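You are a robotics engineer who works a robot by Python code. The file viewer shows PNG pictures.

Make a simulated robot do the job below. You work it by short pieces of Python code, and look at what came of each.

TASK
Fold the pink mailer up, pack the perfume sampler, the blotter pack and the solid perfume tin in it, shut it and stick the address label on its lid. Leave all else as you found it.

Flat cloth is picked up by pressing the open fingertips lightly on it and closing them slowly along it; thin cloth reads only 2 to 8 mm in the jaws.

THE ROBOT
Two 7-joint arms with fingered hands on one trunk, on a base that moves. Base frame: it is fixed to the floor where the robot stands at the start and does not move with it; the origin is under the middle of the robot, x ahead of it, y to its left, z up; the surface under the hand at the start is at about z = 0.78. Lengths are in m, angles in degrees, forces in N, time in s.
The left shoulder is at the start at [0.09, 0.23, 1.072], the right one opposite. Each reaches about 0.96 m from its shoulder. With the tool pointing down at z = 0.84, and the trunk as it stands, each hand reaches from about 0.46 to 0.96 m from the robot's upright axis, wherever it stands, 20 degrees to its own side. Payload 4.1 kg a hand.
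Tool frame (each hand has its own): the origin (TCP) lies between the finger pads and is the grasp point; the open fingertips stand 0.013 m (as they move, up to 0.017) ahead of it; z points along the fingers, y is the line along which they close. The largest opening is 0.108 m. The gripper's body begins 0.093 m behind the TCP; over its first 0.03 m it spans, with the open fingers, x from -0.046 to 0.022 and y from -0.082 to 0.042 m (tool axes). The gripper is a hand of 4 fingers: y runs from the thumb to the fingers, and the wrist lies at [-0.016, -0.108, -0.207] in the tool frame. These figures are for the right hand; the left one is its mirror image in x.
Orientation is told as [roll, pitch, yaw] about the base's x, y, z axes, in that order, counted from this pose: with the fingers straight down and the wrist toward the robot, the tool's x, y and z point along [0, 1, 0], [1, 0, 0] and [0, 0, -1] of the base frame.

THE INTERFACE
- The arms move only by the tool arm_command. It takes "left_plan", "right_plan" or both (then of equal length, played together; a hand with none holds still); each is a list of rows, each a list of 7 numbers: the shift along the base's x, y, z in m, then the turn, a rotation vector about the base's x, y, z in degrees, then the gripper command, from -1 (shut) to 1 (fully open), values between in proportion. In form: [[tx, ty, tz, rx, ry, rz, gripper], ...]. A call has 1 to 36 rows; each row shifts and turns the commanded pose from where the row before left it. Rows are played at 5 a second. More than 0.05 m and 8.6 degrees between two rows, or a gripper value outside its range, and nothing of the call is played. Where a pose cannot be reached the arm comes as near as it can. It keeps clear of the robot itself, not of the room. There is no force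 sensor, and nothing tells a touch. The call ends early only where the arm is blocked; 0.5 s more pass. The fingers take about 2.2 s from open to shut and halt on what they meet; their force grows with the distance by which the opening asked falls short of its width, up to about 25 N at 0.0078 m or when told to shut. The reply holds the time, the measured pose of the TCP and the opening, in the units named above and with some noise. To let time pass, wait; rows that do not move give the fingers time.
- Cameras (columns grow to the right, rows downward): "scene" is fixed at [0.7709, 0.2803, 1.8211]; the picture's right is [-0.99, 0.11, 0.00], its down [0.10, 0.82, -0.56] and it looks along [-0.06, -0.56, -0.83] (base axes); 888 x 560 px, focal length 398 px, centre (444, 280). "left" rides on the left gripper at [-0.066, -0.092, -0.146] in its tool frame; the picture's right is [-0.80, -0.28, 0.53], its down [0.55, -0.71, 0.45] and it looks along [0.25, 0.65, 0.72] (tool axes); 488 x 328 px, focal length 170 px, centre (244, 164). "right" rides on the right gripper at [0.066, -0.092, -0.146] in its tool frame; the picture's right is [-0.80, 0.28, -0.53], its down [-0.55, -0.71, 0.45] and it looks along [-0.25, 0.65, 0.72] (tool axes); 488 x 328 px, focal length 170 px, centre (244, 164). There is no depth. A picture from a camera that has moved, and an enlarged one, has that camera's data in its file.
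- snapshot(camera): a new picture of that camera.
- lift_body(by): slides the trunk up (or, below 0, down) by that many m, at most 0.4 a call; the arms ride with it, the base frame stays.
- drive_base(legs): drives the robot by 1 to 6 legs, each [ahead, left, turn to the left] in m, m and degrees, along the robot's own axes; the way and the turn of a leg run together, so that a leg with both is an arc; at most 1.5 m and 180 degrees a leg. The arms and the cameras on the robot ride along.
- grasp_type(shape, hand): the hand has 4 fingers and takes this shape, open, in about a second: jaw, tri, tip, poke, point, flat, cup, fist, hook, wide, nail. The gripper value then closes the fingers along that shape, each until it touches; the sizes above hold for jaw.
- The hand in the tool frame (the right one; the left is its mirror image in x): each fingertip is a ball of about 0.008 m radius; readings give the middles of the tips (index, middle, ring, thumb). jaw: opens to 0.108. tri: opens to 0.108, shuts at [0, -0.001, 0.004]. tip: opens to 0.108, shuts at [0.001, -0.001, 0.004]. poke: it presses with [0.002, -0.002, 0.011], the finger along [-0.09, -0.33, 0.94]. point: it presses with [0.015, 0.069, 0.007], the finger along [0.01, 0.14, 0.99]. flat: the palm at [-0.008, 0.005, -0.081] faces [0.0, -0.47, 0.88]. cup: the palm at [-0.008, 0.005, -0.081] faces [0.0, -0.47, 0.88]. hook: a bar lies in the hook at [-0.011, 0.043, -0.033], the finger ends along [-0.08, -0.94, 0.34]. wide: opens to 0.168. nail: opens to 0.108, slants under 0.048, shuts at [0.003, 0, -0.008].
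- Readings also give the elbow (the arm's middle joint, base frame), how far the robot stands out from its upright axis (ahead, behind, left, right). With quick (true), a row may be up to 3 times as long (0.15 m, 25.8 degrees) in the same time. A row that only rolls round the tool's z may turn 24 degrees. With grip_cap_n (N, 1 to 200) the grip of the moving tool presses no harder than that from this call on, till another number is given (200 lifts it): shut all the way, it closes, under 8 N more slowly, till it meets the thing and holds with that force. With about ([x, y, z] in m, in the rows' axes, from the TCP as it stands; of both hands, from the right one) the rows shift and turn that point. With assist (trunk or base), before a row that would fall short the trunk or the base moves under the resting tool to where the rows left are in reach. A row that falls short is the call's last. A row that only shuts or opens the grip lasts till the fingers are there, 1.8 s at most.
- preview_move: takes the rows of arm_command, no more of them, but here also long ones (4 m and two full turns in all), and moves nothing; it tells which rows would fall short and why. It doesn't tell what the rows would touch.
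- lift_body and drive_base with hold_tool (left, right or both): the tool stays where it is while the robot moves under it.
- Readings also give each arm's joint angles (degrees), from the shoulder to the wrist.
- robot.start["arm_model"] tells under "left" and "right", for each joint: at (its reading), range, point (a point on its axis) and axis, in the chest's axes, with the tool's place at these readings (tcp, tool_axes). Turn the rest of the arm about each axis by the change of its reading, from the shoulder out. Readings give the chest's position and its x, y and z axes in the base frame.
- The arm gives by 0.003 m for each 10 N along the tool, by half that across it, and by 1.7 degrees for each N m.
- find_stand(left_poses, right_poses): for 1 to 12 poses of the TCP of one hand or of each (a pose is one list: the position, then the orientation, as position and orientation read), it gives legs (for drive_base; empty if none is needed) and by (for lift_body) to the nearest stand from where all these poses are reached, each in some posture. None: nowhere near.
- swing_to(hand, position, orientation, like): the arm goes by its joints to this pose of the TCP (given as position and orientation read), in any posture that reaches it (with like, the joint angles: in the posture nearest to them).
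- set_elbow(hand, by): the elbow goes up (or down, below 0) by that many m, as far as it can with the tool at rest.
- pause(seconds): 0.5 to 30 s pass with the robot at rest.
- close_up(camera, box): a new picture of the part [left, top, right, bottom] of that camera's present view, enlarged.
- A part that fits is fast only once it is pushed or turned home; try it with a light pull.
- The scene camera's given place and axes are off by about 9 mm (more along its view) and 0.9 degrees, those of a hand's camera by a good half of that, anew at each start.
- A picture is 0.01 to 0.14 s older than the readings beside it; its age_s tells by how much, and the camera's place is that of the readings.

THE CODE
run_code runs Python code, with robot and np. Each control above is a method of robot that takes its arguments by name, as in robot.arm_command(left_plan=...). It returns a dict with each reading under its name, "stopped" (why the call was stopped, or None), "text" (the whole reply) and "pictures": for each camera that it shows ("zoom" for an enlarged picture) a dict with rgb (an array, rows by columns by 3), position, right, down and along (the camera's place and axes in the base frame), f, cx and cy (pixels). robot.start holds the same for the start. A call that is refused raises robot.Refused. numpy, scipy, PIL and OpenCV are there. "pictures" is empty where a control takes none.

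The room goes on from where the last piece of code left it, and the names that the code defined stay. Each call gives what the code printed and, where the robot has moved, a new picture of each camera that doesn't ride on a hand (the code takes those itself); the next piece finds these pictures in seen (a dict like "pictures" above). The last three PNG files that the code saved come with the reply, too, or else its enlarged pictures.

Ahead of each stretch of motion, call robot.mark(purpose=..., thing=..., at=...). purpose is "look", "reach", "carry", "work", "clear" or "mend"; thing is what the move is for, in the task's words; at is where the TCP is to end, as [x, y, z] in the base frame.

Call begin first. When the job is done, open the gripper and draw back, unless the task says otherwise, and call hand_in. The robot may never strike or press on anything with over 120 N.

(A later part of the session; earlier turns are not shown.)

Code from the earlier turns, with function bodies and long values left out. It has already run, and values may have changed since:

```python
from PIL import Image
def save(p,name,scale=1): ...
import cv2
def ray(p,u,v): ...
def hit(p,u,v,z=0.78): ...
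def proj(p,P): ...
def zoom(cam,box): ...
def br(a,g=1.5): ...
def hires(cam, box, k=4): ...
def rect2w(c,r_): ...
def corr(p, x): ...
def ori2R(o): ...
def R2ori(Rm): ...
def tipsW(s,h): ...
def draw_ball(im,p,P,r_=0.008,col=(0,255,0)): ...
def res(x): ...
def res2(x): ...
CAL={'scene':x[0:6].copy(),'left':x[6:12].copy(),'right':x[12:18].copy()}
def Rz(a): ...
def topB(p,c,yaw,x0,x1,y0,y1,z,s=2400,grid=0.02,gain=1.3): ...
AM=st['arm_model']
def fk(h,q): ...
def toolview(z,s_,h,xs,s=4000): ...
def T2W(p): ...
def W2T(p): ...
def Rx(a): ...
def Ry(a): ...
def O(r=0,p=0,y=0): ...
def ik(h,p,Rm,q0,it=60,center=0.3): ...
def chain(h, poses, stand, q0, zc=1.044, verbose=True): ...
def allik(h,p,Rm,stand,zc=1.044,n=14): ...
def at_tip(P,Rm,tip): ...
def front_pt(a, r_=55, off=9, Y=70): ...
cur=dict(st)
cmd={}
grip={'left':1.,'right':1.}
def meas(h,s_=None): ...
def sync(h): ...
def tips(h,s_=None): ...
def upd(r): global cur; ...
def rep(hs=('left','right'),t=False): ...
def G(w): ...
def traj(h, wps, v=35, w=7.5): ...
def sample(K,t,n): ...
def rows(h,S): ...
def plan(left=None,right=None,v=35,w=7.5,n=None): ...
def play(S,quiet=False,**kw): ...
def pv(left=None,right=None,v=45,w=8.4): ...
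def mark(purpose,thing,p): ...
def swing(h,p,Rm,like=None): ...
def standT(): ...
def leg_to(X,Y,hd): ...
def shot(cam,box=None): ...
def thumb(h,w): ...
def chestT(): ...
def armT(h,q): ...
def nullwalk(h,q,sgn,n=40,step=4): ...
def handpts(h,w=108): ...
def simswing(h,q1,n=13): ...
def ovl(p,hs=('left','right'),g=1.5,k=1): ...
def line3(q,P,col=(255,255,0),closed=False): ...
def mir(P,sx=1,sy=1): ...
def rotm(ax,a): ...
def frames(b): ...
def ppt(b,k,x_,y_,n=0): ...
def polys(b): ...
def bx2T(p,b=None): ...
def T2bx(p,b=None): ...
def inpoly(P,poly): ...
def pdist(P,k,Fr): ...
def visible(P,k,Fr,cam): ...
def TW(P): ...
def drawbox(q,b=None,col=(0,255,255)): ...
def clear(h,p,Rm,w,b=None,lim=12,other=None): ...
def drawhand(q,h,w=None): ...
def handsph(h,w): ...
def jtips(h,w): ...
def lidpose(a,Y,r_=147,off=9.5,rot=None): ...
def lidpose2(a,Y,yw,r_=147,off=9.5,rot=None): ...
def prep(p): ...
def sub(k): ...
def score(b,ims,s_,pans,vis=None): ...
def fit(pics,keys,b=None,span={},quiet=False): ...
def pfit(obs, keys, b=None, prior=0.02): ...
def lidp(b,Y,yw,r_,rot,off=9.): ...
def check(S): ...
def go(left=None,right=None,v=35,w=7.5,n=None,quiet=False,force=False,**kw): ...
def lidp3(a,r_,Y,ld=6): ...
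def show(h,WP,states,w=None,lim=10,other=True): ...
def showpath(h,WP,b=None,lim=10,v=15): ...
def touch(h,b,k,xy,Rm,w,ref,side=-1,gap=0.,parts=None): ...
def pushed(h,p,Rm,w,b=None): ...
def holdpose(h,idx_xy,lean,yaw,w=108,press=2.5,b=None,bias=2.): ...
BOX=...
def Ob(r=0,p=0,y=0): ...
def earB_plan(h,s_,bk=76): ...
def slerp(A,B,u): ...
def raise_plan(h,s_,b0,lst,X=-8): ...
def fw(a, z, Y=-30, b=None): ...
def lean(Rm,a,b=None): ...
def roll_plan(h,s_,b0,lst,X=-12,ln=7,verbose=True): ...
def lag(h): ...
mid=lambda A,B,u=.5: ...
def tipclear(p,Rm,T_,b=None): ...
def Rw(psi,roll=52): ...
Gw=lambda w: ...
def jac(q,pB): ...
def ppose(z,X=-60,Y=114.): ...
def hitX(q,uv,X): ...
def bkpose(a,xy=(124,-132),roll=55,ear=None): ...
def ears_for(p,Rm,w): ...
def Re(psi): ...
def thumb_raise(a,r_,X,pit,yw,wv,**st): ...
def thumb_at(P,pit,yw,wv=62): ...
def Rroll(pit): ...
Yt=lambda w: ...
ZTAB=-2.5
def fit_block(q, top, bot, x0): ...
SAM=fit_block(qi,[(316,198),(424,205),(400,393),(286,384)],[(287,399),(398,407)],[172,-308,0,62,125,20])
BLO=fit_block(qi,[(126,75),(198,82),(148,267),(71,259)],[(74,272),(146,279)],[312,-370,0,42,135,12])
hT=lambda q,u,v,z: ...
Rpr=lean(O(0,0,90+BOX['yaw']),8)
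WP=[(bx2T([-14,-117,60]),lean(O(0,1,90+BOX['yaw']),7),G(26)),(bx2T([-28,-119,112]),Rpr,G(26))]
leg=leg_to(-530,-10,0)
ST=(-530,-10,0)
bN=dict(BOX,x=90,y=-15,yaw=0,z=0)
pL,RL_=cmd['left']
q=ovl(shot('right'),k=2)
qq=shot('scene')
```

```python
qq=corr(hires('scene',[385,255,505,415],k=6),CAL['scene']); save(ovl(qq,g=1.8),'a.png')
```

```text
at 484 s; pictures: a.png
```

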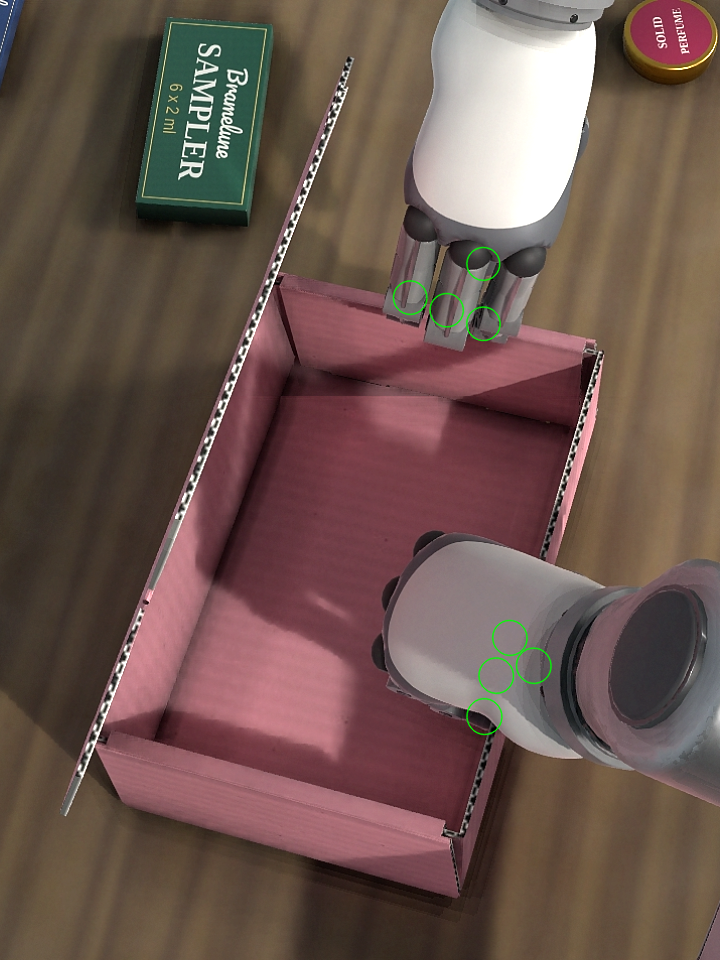

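```python
obs=[(qq,'front',(-147,-118),(602,353)),(qq,'front',(-147,118),(461,835)),(qq,'sideL',(-78,121),(458,896)),(qq,'sideL',(78,121),(126,804)),(qq,'back',(147.5,118),(102,740)),(qq,'back',(147.5,-118),(278,281)),(qq,'base',(75,-113),(297,362)),(qq,'lid',(297,110),(147,600)),(qq,'wingL',(268.2,171.2),(65,812))]
b=pfit(obs,['x','y','yaw','z','rx','ry','front','back','lid'],dict(BOX,x=45,y=-55,yaw=-7,z=8,ry=6),prior=0.1)
print(np.round([T2bx(t,b) for t in tips('left')],1))
Fr=frames(b); print('front wall coords of tips',np.round((tips('left')-Fr['front'][1])@Fr['front'][0],1))
print([np.round(ppt(b,'base',x,y),1) for x,y in((-76,120),(-76,-120),(76,120),(76,-120))])
q=ovl(qq,g=1.8); drawbox(q,b); save(q,'a.png')
```

```text
{'x': 33.6, 'y': -55.1, 'yaw': -6.6, 'z': 10.4, 'rx': -1.6, 'ry': 7.1, 'front': 83.6, 'back': 91.3, 'lid': 16.6} res mm [2.3 3.  0.7 0.3 1.7 0.8 0.5 6.6 9.1]
[[-69.4  18.4  59.7]
 [-68.3  36.   57.5]
 [-68.6  55.3  57.2]
 [-82.8  27.4  59.3]]
front wall coords of tips [[-118.2   17.2    5.6]
 [-116.5   34.9    6.8]
 [-116.8   54.1    6.6]
 [-117.9   26.3   -7.7]]
[array([-27.8,  72.8,  14.7]), array([ -54.7, -165.6,   21.4]), array([122. ,  55.4,  -4. ]), array([  95.1, -183. ,    2.8])]
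at 484 s; pictures: a.png
```

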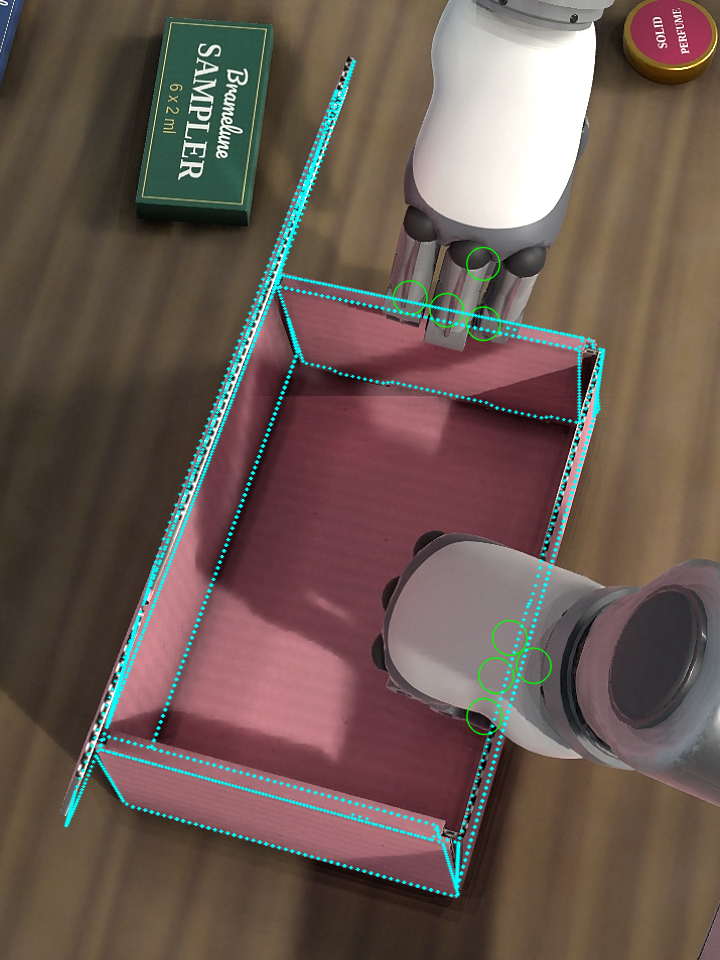

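```python
pL,RL_=cmd['left']; RLn=Rz(6.6)@RL_
mark('carry','pink mailer',[7,11,40])
Rpr=lean(O(0,0,90),8,dict(BOX,yaw=0))
go(left=[(np.array([3,8,54.]),RLn,grip['left']),(np.array([7,11,40.]),RLn,grip['left'],7)],right=[(np.array([50,-141,110.]),Rpr,G(0)),(np.array([53,-138,98.]),Rpr,G(0),7)],v=20)
rep(t=True)
qq=corr(hires('scene',[370,270,500,420],k=6),CAL['scene']); save(ovl(qq,g=1.8),'a.png')
save(ovl(shot('right'),k=2),'b.png'); save(ovl(shot('left'),k=2),'c.png')
```

```text
left t=486.6 pos [ 7.   9.9 45.4] err [-0.  -1.1  5.4] [-0.1 -0.2  0.1] w 0.0 q [53, 34, -53, 134, 37, -99, 84]
right t=486.6 pos [  53.1 -138.3   96.3] err [ 0.1 -0.3 -1.7] [ 0.2  0.3 -0.4] w 0.0 q [98, 69, -106, 101, -42, 39, 113]
left t=486.6 pos [ 7.   9.9 45.4] err [-0.  -1.1  5.4] [-0.1 -0.2  0.1] w 0.0 q [53, 34, -53, 134, 37, -99, 84]
   tips [[9.6, -0.8, 43.4], [10.3, 18.3, 40.7], [7.1, 36.9, 41.9], [-4.1, 9.8, 43.0]] tool [[-9.6, 4.1, 4.0], [9.6, 2.3, 2.7], [27.0, -3.4, -2.1], [-0.9, -10.9, 3.1]]
right t=486.6 pos [  53.1 -138.3   96.3] err [ 0.1 -0.3 -1.7] [ 0.2  0.3 -0.4] w 0.0 q [98, 69, -106, 101, -42, 39, 113]
   tips [[42.4, -131.4, 89.4], [63.4, -140.1, 97.3], [78.7, -135.5, 100.3], [49.8, -137.6, 94.1]] tool [[11.6, 6.8, 5.4], [-10.3, -1.7, 0.4], [-25.8, 3.0, -0.5], [3.6, 0.7, 1.7]]
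at 487 s; pictures: scene, a.png, b.png, c.png
```

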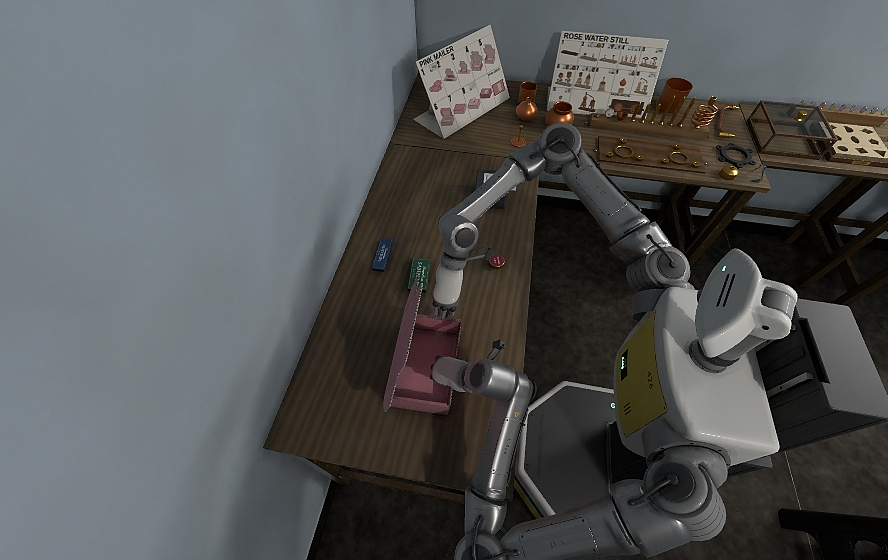

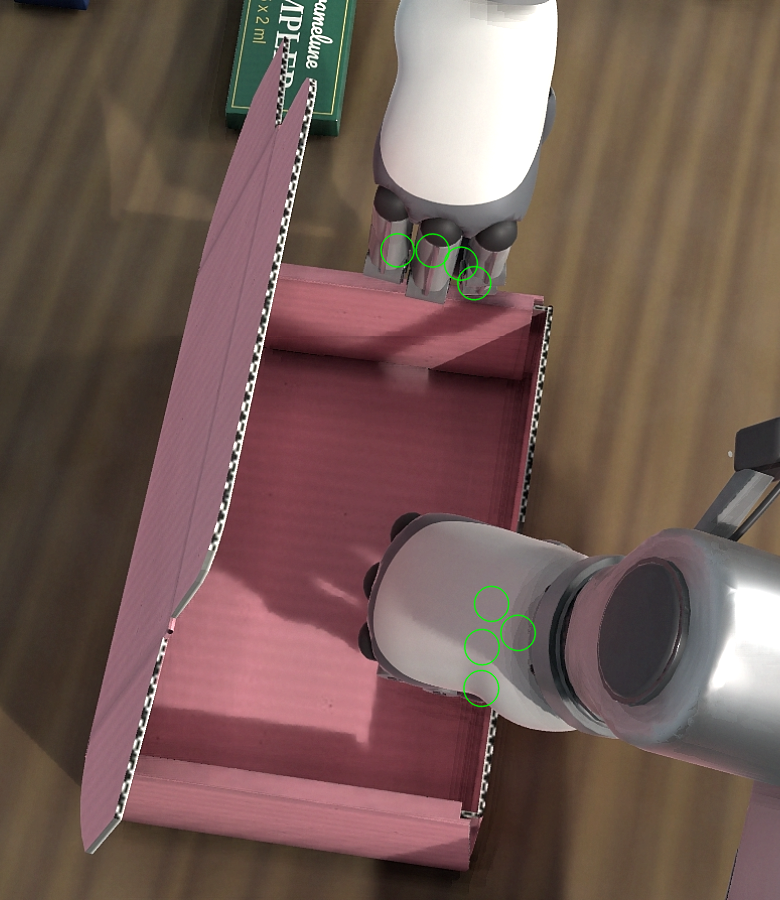

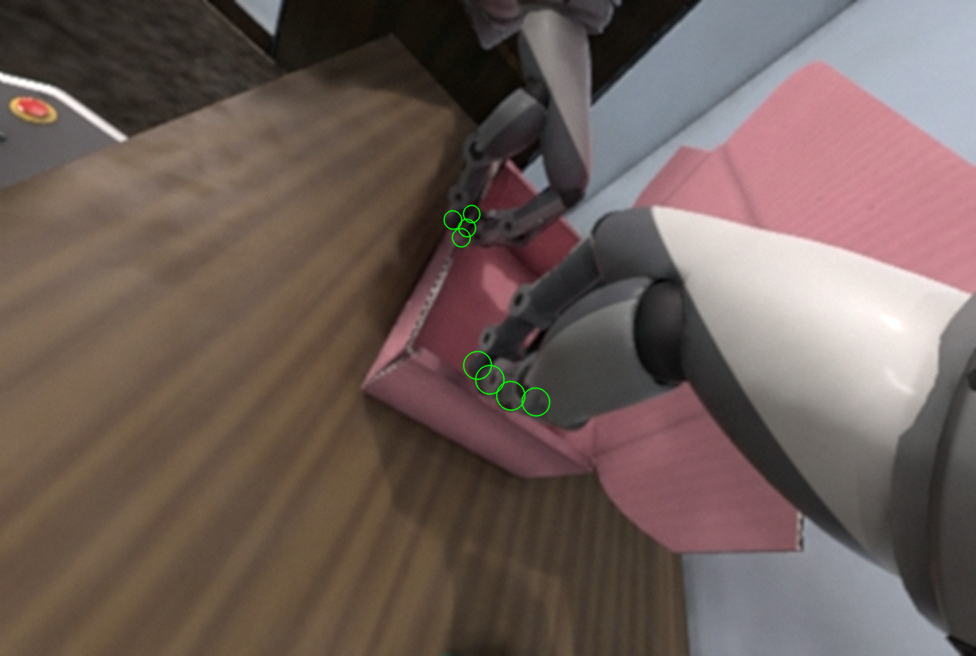

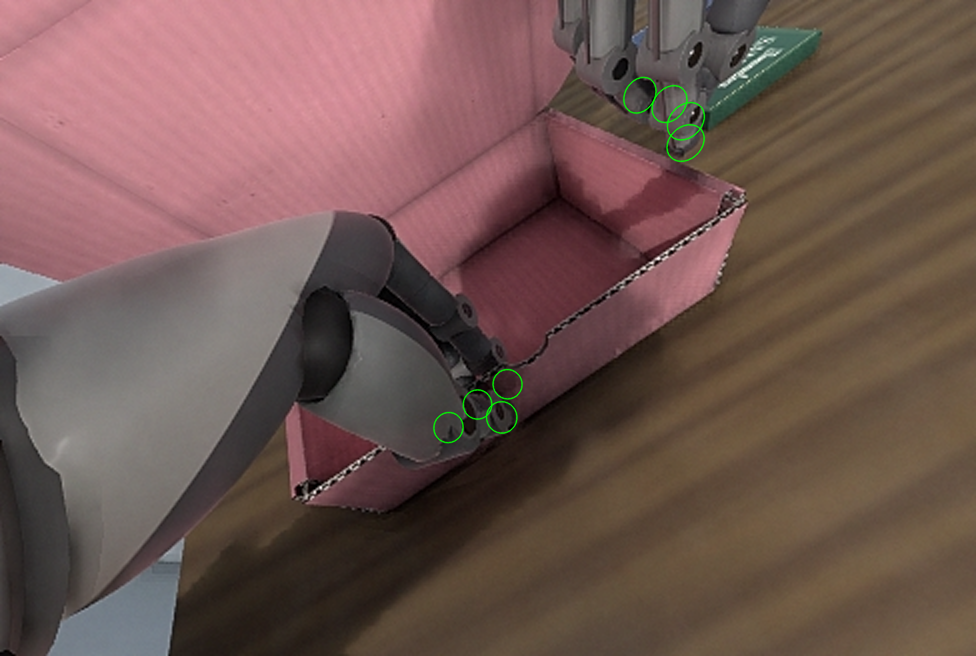

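```python
obs=[(qq,'front',(-147,-118),(551,309)),(qq,'front',(-147,118),(480,816)),(qq,'sideL',(-78,121),(467,868)),(qq,'stripL',(-73.6,198.3),(463,805)),(qq,'stripR',(-73.6,-198.3),(532,308)),(qq,'innerR',(-70.4,-267.3),(521,379)),(qq,'lid',(297,110),(170,630)),(qq,'wingL',(268.2,171.2),(119,820)),(qq,'wingL',(213,171.2),(91,852)),(qq,'wingR',(268.2,-171.2),(286,40))]
b=pfit(obs,['x','y','yaw','front','back','lid'],dict(BOX,x=85,y=-15,yaw=0,z=0,rx=0,ry=0),prior=0.1)
BOX.update(b); ex_=Rz(BOX['yaw'])[:,0]; ey_=Rz(BOX['yaw'])[:,1]
print(np.round([T2bx(t) for t in tips('right')],1)); print(np.round([T2bx(t) for t in tips('left')],1))
q=ovl(qq,g=1.8); drawbox(q,b); save(q,'a.png')
q=ovl(shot('right',[170,140,310,250]),k=2); drawbox(q,b); save(q,'b.png')
q=ovl(shot('left',[260,30,400,140]),k=2); drawbox(q,b); save(q,'c.png')
```

```text
{'x': 83.7, 'y': -15.1, 'yaw': 2.9, 'front': 85.1, 'back': 85.9, 'lid': 22.2} res mm [1.2 0.6 1.3 0.9 1.4 1.  0.3 0.8 0.5 1.1]
[[ -47.3 -114.1   89.4]
 [ -26.7 -123.8   97.3]
 [ -11.3 -120.   100.3]
 [ -40.2 -120.6   94.1]]
[[-73.3  18.1  43.4]
 [-71.7  37.1  40.7]
 [-73.9  55.9  41.9]
 [-86.5  29.4  43. ]]
at 487 s; pictures: a.png, b.png, c.png
```

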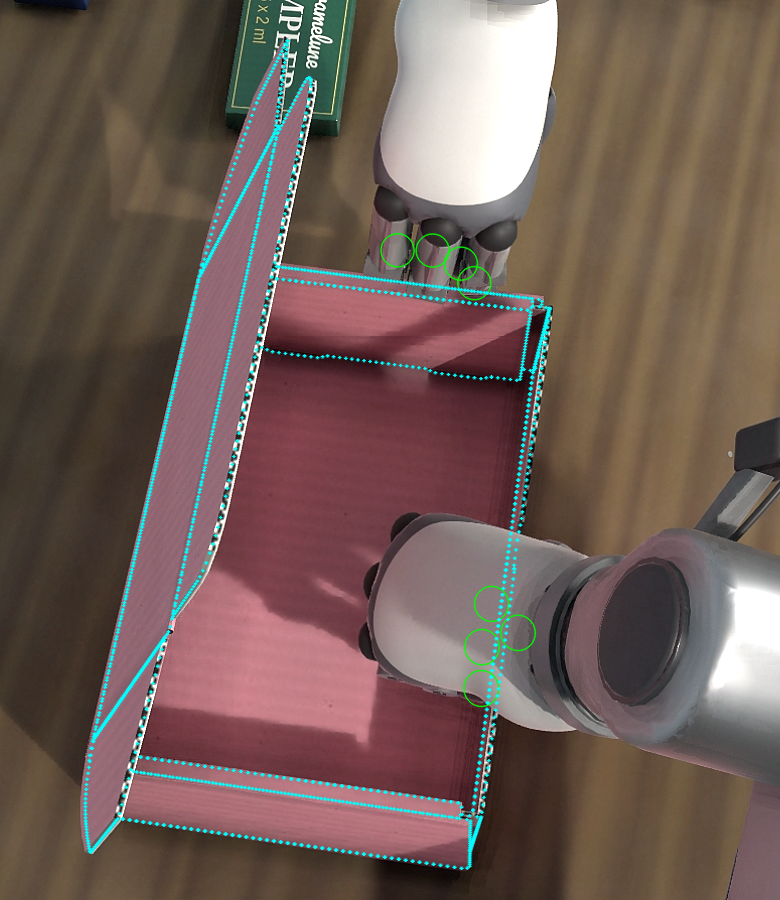

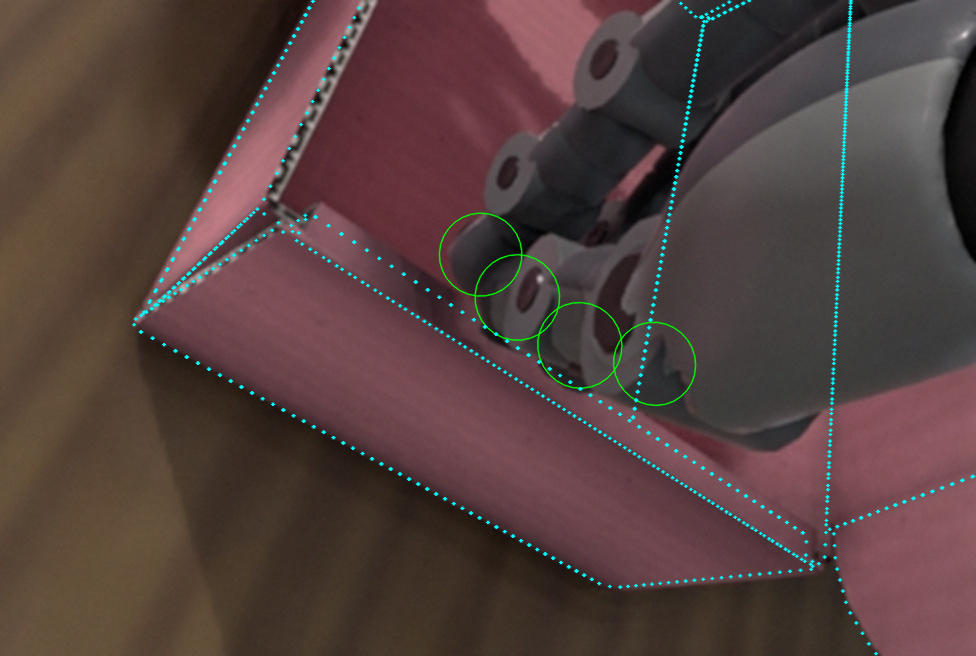

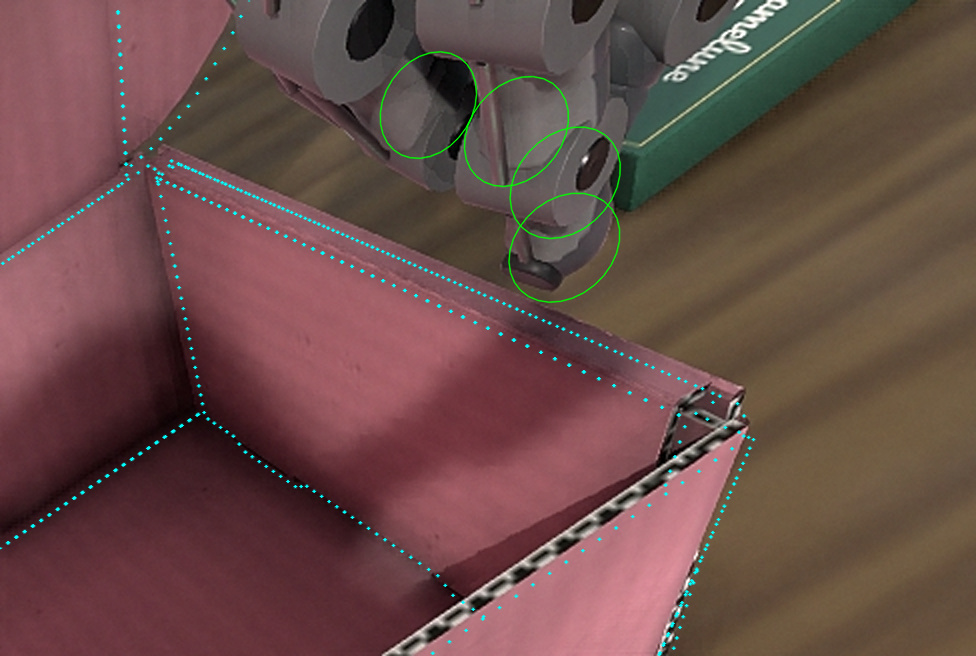

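```python
def tabshot(name):
    P=ppt(BOX,'innerR',-35,-267.3); ql=shot('left'); u,v=proj(ql,T2W(P)); q1=shot('left',[int(u-20),int(v-14),int(u+20),int(v+13)])
    P=ppt(BOX,'stripR',-73,-195); u,v=proj(ql,T2W(P)); q2=shot('left',[int(u-20),int(v-14),int(u+20),int(v+13)])
    return np.hstack([br(q1['rgb'],2.5),br(q2['rgb'],1.5)])
t0=tabshot('')
p0=cmd['right'][0]; pp=p0-ey_*1+[0,0,-19]
mark('work','right tabs of the pink mailer',pp)
go(right=[(p0-ey_*1+[0,0,-11],Rpr,G(0),6),(pp,Rpr,G(0),3)],v=6)
rep(t=True); print(np.round([T2bx(t) for t in tips('right')],1))
t1=tabshot(''); Image.fromarray(np.vstack([t0,t1])).save('a.png')
q=ovl(shot('left',[260,30,400,140]),k=2); save(q,'c.png')
```

```text
right t=488.1 pos [  52.8 -137.9   86.5] err [-0.2  1.1  7.5] [0.3 0.1 0. ] w 0.0 q [96, 68, -106, 101, -42, 38, 112]
left t=488.1 pos [ 6.9 10.1 45.1] err [-0.1 -0.9  5.1] [-0.1 -0.2  0.1] w 0.0 q [52, 34, -53, 134, 37, -99, 84]
   tips [[9.5, -0.6, 43.1], [10.2, 18.5, 40.4], [9.4, 36.9, 41.3], [-4.5, 9.4, 44.1]] tool [[-9.6, 4.1, 4.0], [9.6, 2.3, 2.7], [27.1, -1.0, -1.9], [-1.8, -11.2, 1.8]]
right t=488.1 pos [  52.8 -137.9   86.5] err [-0.2  1.1  7.5] [0.3 0.1 0. ] w 0.0 q [96, 68, -106, 101, -42, 38, 112]
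   tips [[42.7, -132.3, 80.0], [63.0, -140.3, 87.8], [78.3, -134.9, 90.6], [49.5, -137.2, 84.3]] tool [[10.9, 5.6, 5.1], [-10.3, -2.4, 0.1], [-25.8, 3.0, -0.5], [3.6, 0.7, 1.7]]
[[ -47.  -114.9   80. ]
 [ -27.1 -124.    87.8]
 [ -11.6 -119.4   90.6]
 [ -40.5 -120.2   84.3]]
at 488 s; pictures: scene, a.png, c.png
```

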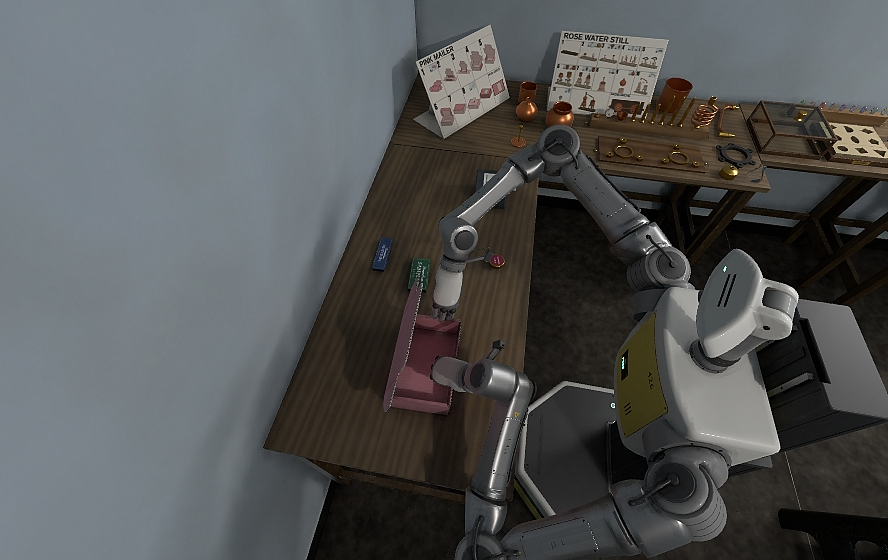

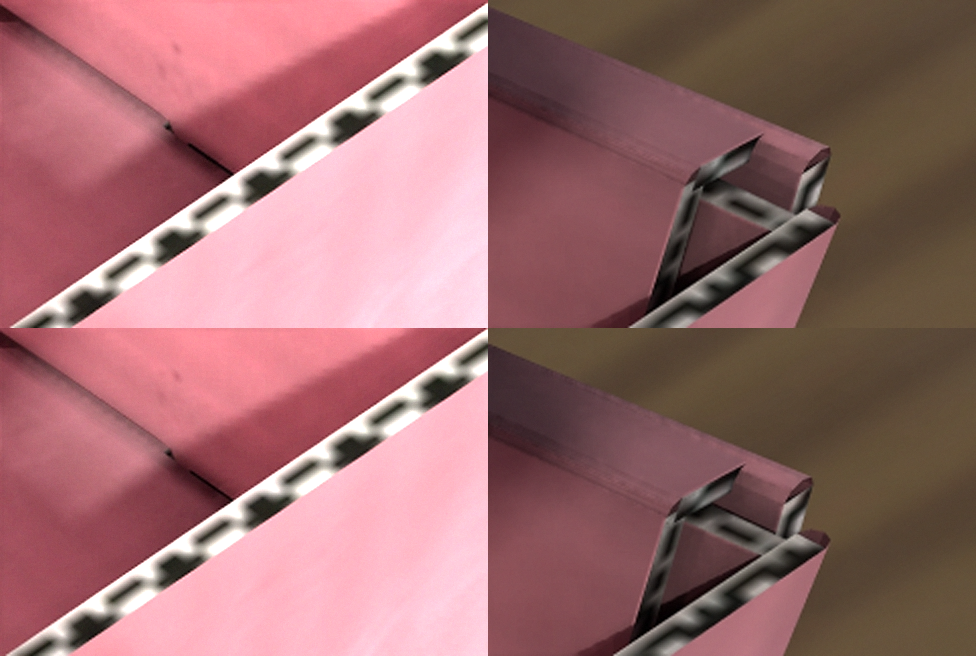

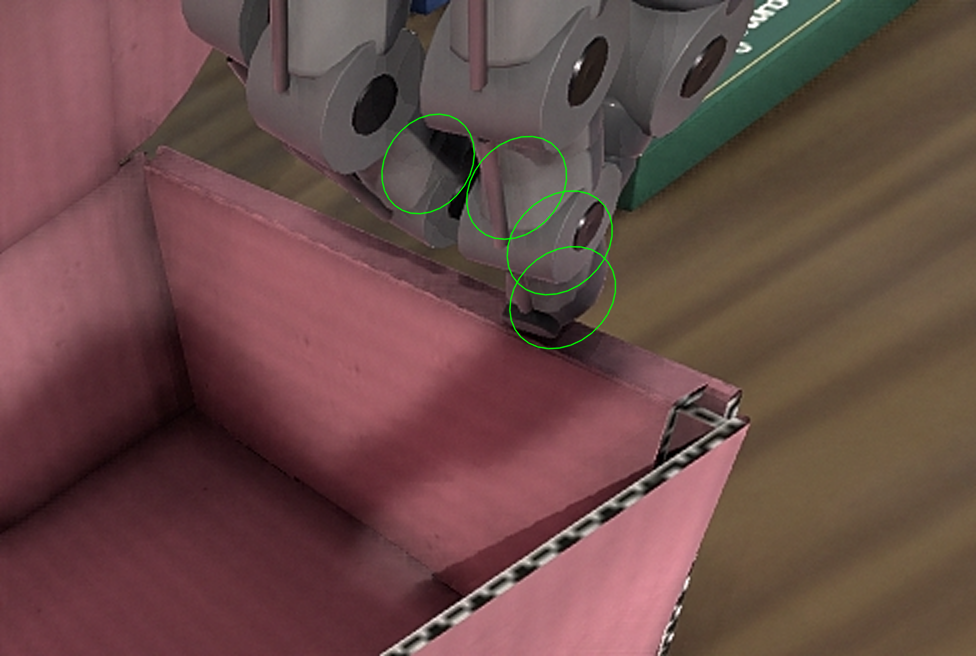

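```python
ql=shot('left')
def zc(cam,P,hw,hh):
    q0=shot(cam); u,v=proj(q0,T2W(P)); return shot(cam,[int(u-hw),int(v-hh),int(u+hw),int(v+hh)])
qa=zc('left',ppt(BOX,'stripR',-73,-195),15,10); qb=zc('left',ppt(BOX,'stripL',-73,195),18,12)
save(ovl(qa,hs=(),g=1.6,k=2),'a.png'); save(ovl(qb,hs=(),g=2,k=2),'b.png')
qc=zc('scene',ppt(BOX,'innerR',-5,-267),32,20); save(ovl(qc,hs=(),g=2.4),'c.png')
```

```text
at 488 s; pictures: a.png, b.png, c.png
```

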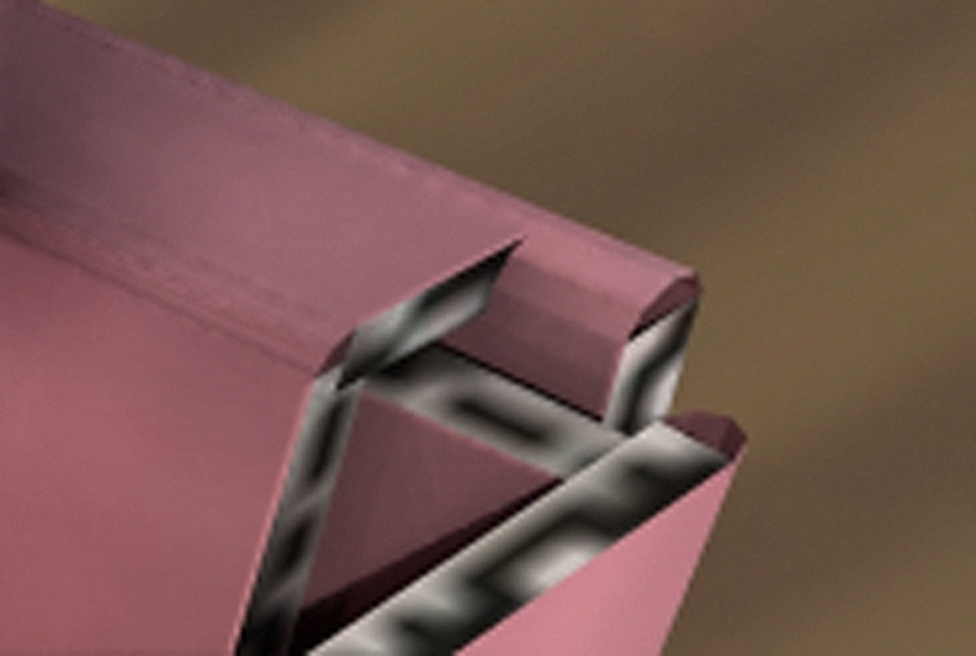

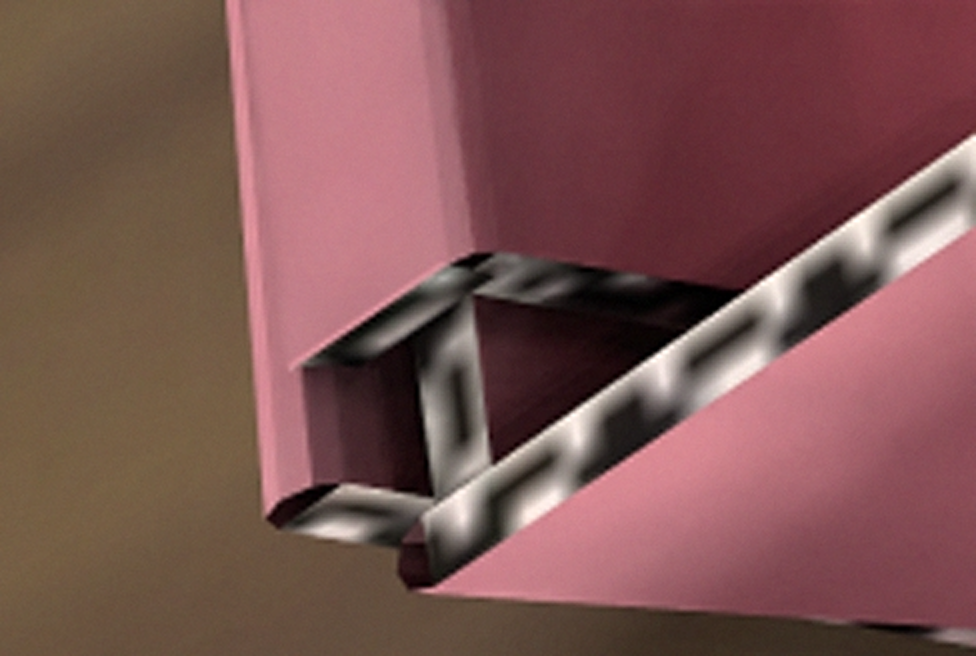

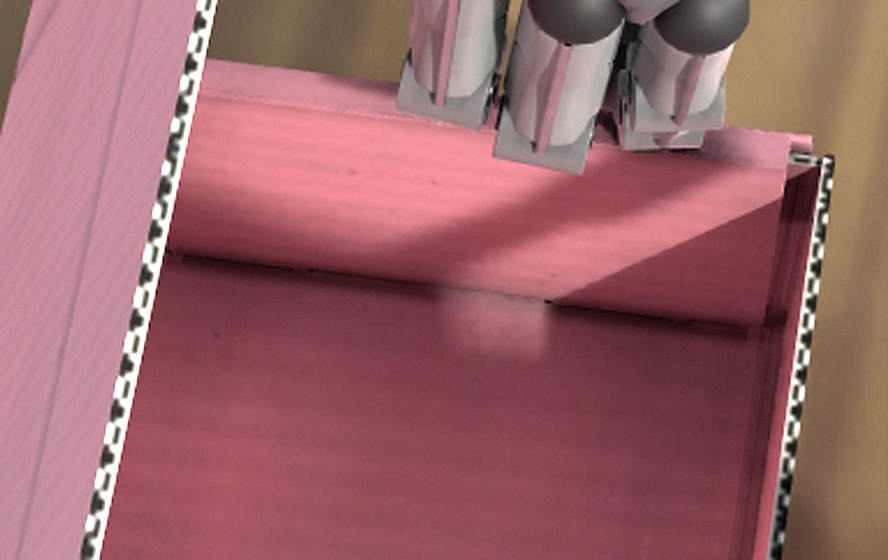

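```python
def onX(q,uv,X):
    o,d=ray(q,uv[0]/2,uv[1]/2); o_=T2bx(W2T(o)); d_=T2bx(W2T(o+d))-o_; return o_+d_*(X-o_[0])/d_[0]
for q_,a,b_,c,d in((qa,(523,238),(355,332),(316,378),(235,655)),(qb,(293,370),(470,255),(495,254),(740,291))):
    A_,B_,C_=onX(q_,a,-73.8),onX(q_,b_,-73.6),onX(q_,c,-73.6); e=B_-A_
    print(np.round(A_,1),np.round(B_,1),'len %.1f rise angle %.1f'%(np.linalg.norm(e),np.degrees(np.arctan2(e[2],abs(e[1])))))
for q_,a,b_ in((qa,(660,420),(310,653)),(qb,(420,518),(975,135))):
    A_,B_=onX(q_,a,-81),onX(q_,b_,-81); e=B_-A_; print('front top',np.round(A_,1),np.round(B_,1),np.degrees(np.arctan2(e[2],abs(e[1]))))
```

```text
[ -73.8 -116.5   74.7] [ -73.6 -110.7   75.3] len 5.8 rise angle 5.4
[-73.8 120.2  75.4] [-73.6 113.8  74.9] len 6.4 rise angle -4.8
front top [ -81.  -113.3   74.2] [ -81.  -101.5   74.4] 1.124393717452347
front top [-81.  116.5  75.1] [-81.   95.4  75.3] 0.6163674600794284
at 488 s; pictures: none, as the robot has not moved
```

```python
pp2=pp+ey_*3.2
go(right=[(pp+ey_*1.5+[0,0,10],Rpr,G(0),6),(pp2+[0,0,9],Rpr,G(0),3),(pp2,Rpr,G(0),3.5)],v=6)
print(np.round([T2bx(t) for t in tips('right')],1))
t2=tabshot(''); Image.fromarray(np.vstack([t1,t2])).save('a.png')
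qa=zc('left',ppt(BOX,'stripR',-73,-195),15,10); save(ovl(qa,hs=(),g=1.6,k=2),'b.png')
q=ovl(shot('left',[260,30,400,140]),k=2,hs=()); save(q,'c.png')
```

```text
right t=489.6 pos [  52.5 -136.2   84.4] err [-0.4 -0.4  5.4] [0.2 0.  0. ] w 0.0 q [96, 68, -106, 101, -43, 38, 112]
[[ -46.5 -112.    78.3]
 [ -28.1 -122.    84.1]
 [ -10.9 -119.3   87.8]
 [ -40.8 -118.5   82.2]]
at 490 s; pictures: scene, a.png, b.png, c.png
```

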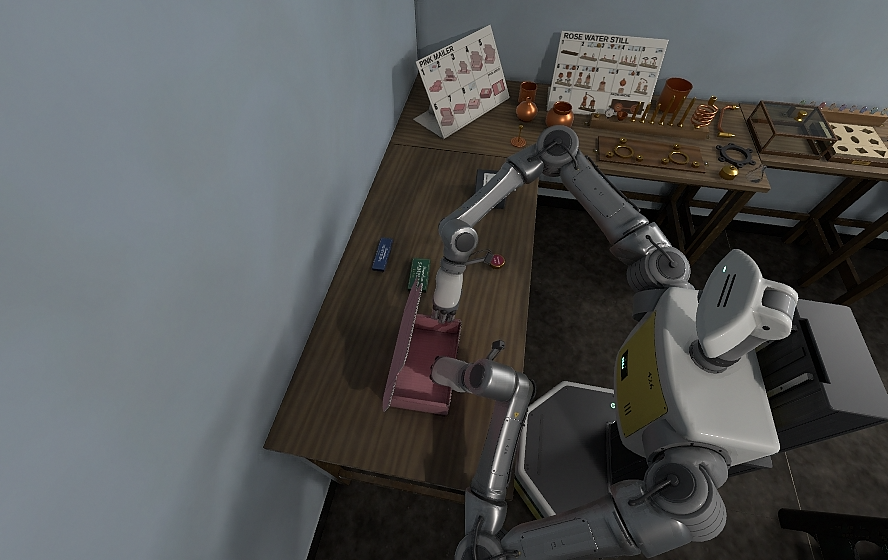

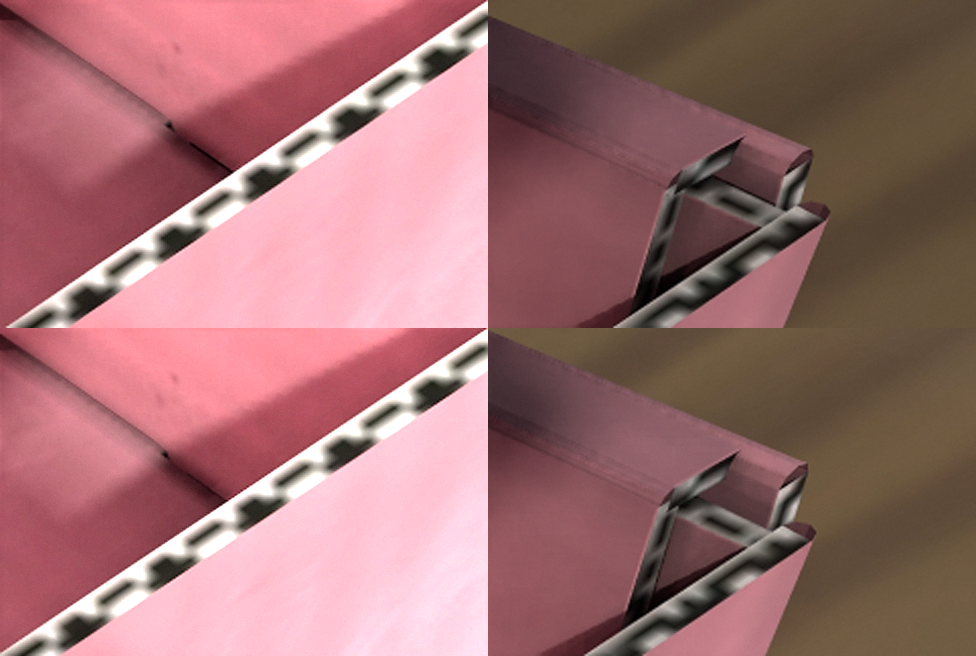

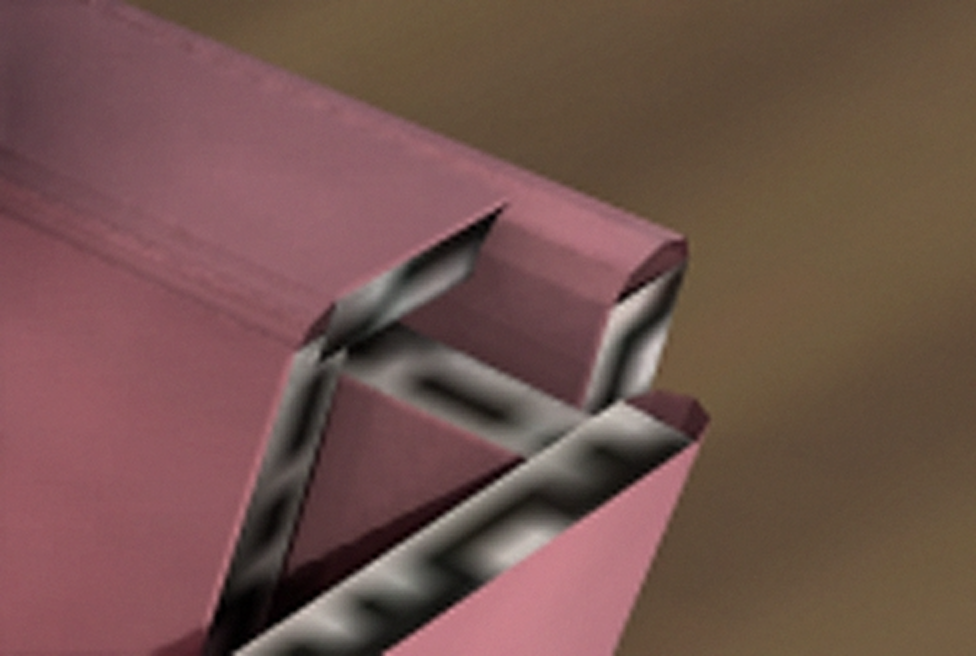

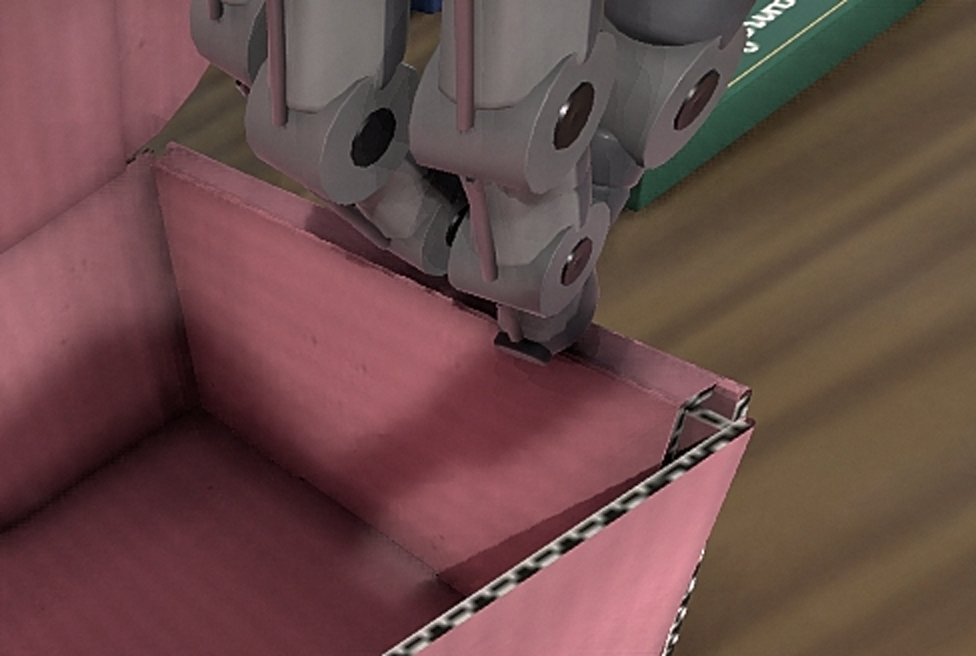

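```python
BOX.update(z=0,rx=0,ry=0)
def grasp_pose(c,yaw,z=10.5,xo=-4,pit=0):
    Rm=O(0,pit,yaw); p=np.array([c[0],c[1],z])-Rm[:,0]*xo; return p,Rm
pS,RS_=grasp_pose(SAM,SAM[2])
WPR=[(cmd['right'][0]+[0,0,22],Rpr,G(20),14),(np.array([50,-215,112.]),O(0,-4,66),G(60)),(np.array([105,-290,105.]),O(0,-4,28),G(82)),(pS+[-4,0,52],RS_,G(82))]
pL,RL_=cmd['left']
WPL=[(pL+[0,0,5],RL_,G(34),2.2),(pL+[0,0,62],RL_,G(40),25),(bx2T([-112,130,128]),O(0,-22,-12),G(54)),(bx2T([-130,235,135]),O(0,-45,-22),G(54))]
showpath('right',WPR,lim=12,v=25); print('--'); showpath('left',WPL,lim=8,v=25)
print(check(plan(left=WPL,right=WPR)))
```

```text
--
0 [ 7. 11. 42.] thumb/front 2
left hand would fall short: row 8, 9, 10, 11, 12, 13 (row 8: joint 4, 6 at its end (1 is at the shoulder); short by 0.024 m and 6.0 degrees; another posture of the arm reaches the last pose; with assist the robot looks for a place from which the rows are in reach)
right hand would fall short: row 11, 12, 13 (row 11: joint 3, 7 at its end (1 is at the shoulder); short by 0.004 m and 2.0 degrees; another posture of the arm reaches the last pose; with assist the robot looks for a place from which the rows are in reach)
left fingertips at the last pose, as now bent (base frame): [[0.712, 0.11, 0.9
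False
at 490 s; pictures: scene
```

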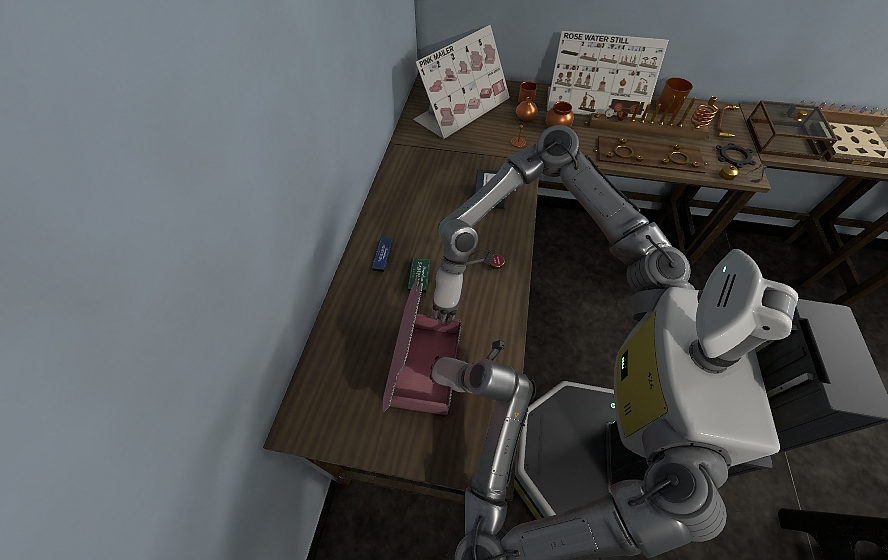

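```python
print(AM['right']['range'])
for pit,rl in((-15,0),(-30,0),(-20,15),(-10,-15),(10,0)):
    WPR=[(cmd['right'][0]+[0,0,22],Rpr,G(20),14),(np.array([45,-215,112.]),O(rl*.7,pit*.8,70),G(60)),(np.array([100,-290,105.]),O(rl,pit,34),G(82)),(pS+[-4,0,52],RS_,G(82)),(pS,RS_,G(82)),(bx2T([-30,-33,110]),O(0,0,0),G(82))]
    print(pit,rl,check(plan(right=WPR)))
```

```text
[[-66.0, 170.0], [-23.0, 147.0], [-147.0, 147.0], [2.0, 144.0], [-164.0, 164.0], [-115.0, 115.0], [-172.0, 172.0]]
-15 0 True
-30 0 True
-20 15 True
right hand would fall short: row 9, 10, 13, 16, 17, 18, 19, 20, 21, 22, 23, 24 (row 9: joint 3, 7 at its end (1 is at the shoulder); short by 0.007 m and 5.0 degrees; another posture of the arm reaches the last pose; with assist the robot looks for a place from which the rows are in reach)
right fingertips at the last pose, as now bent (base frame): [[0.749, -0.156, 0.887], [0.734, -0.174, 0.891], [0.732, -0.191, 0.892], [0.741, -0.162, 0.891]]
-10 -15 False
right hand would fall short: row 12, 13, 14, 16, 17, 18, 19, 20, 21, 22, 23, 24 (row 12: joint 3, 7 at its end (1 is at the shoulder); short by 0.006 m and 3.0 degrees; another posture of the arm reaches the last pose; with assist the robot looks for a place from which the rows are in reach)
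right fingertips at the last pose, as now bent (base frame): [[0.749, -0.157, 0.887], [0.734, -0.174, 0.891], [0.732, -0.191, 0.892], [0.741, -0.163, 0.891]]
10 0 False
at 490 s; pictures: scene
```

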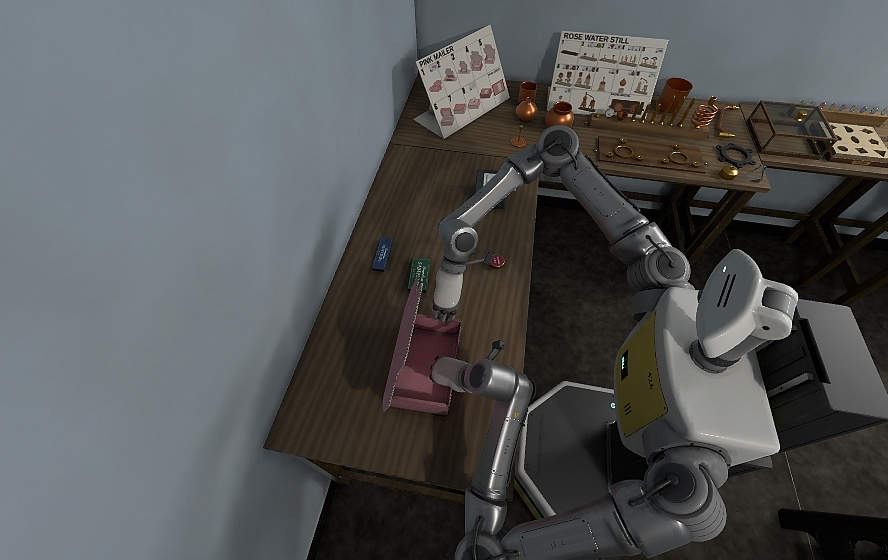

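```python
WPR=[(cmd['right'][0]+[0,0,22],Rpr,G(20),14),(np.array([45,-215,112.]),O(3,-20,70),G(60)),(np.array([100,-290,105.]),O(5,-25,34),G(82)),(pS+[-4,0,52],RS_,G(82))]
WPL=[(pL+[0,0,5],RL_,G(32),2.6),(pL+[2,0,60],RL_,G(36),28),(bx2T([-62,110,118]),O(0,-4,-22),G(50)),(bx2T([-70,250,125]),O(0,-15,-50),G(54))]
showpath('right',WPR,lim=12,v=25); print('--'); showpath('left',WPL,lim=8,v=25)
mark('reach','perfume sampler',pS)
go(left=WPL,right=WPR)
qq=corr(hires('scene',[370,250,500,420],k=5),CAL['scene']); q=ovl(qq,g=1.8); drawbox(q); save(q,'a.png')
def drawblk(q,x,z0=ZTAB):
    c=np.array([x[0],x[1],z0]); Rr=Rz(x[2]); a,b_,h=x[3]/2,x[4]/2,x[5]
    V=np.array([c+Rr@np.array([i*a,j*b_,k*h]) for k in(0,1) for i,j in((1,1),(1,-1),(-1,-1),(-1,1))])
    for i,j in((0,1),(1,2),(2,3),(3,0),(4,5),(5,6),(6,7),(7,4),(0,4),(1,5),(2,6),(3,7)):
        P=TW(V[i]+(V[j]-V[i])*np.linspace(0,1,25)[:,None])
        for uv in proj(q,P): cv2.circle(q['rgb'],tuple(np.round(uv-.5).astype(int).tolist()),1,(255,255,0),-1)
    return q
qr=shot('right'); q=ovl(qr,k=2); drawblk(q,SAM); drawblk(q,BLO); save(q,'b.png')
```

```text
--
0 [ 7. 11. 42.] thumb/front 2
left t=493.8 pos [  1.7 232.7 124.6] err [ 0.7  1.7 -0.4] [-0.1  0.1  0.2] w 0.0534 q [28, 77, -17, 139, 79, -53, 14]
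right t=493.8 pos [ 168.  -304.6   63. ] err [1.1 0.8 0.5] [-0.  -0.  -0.2] w 0.0808 q [119, 65, -148, 111, 46, -20, 96]
at 494 s; pictures: scene, a.png, b.png
```

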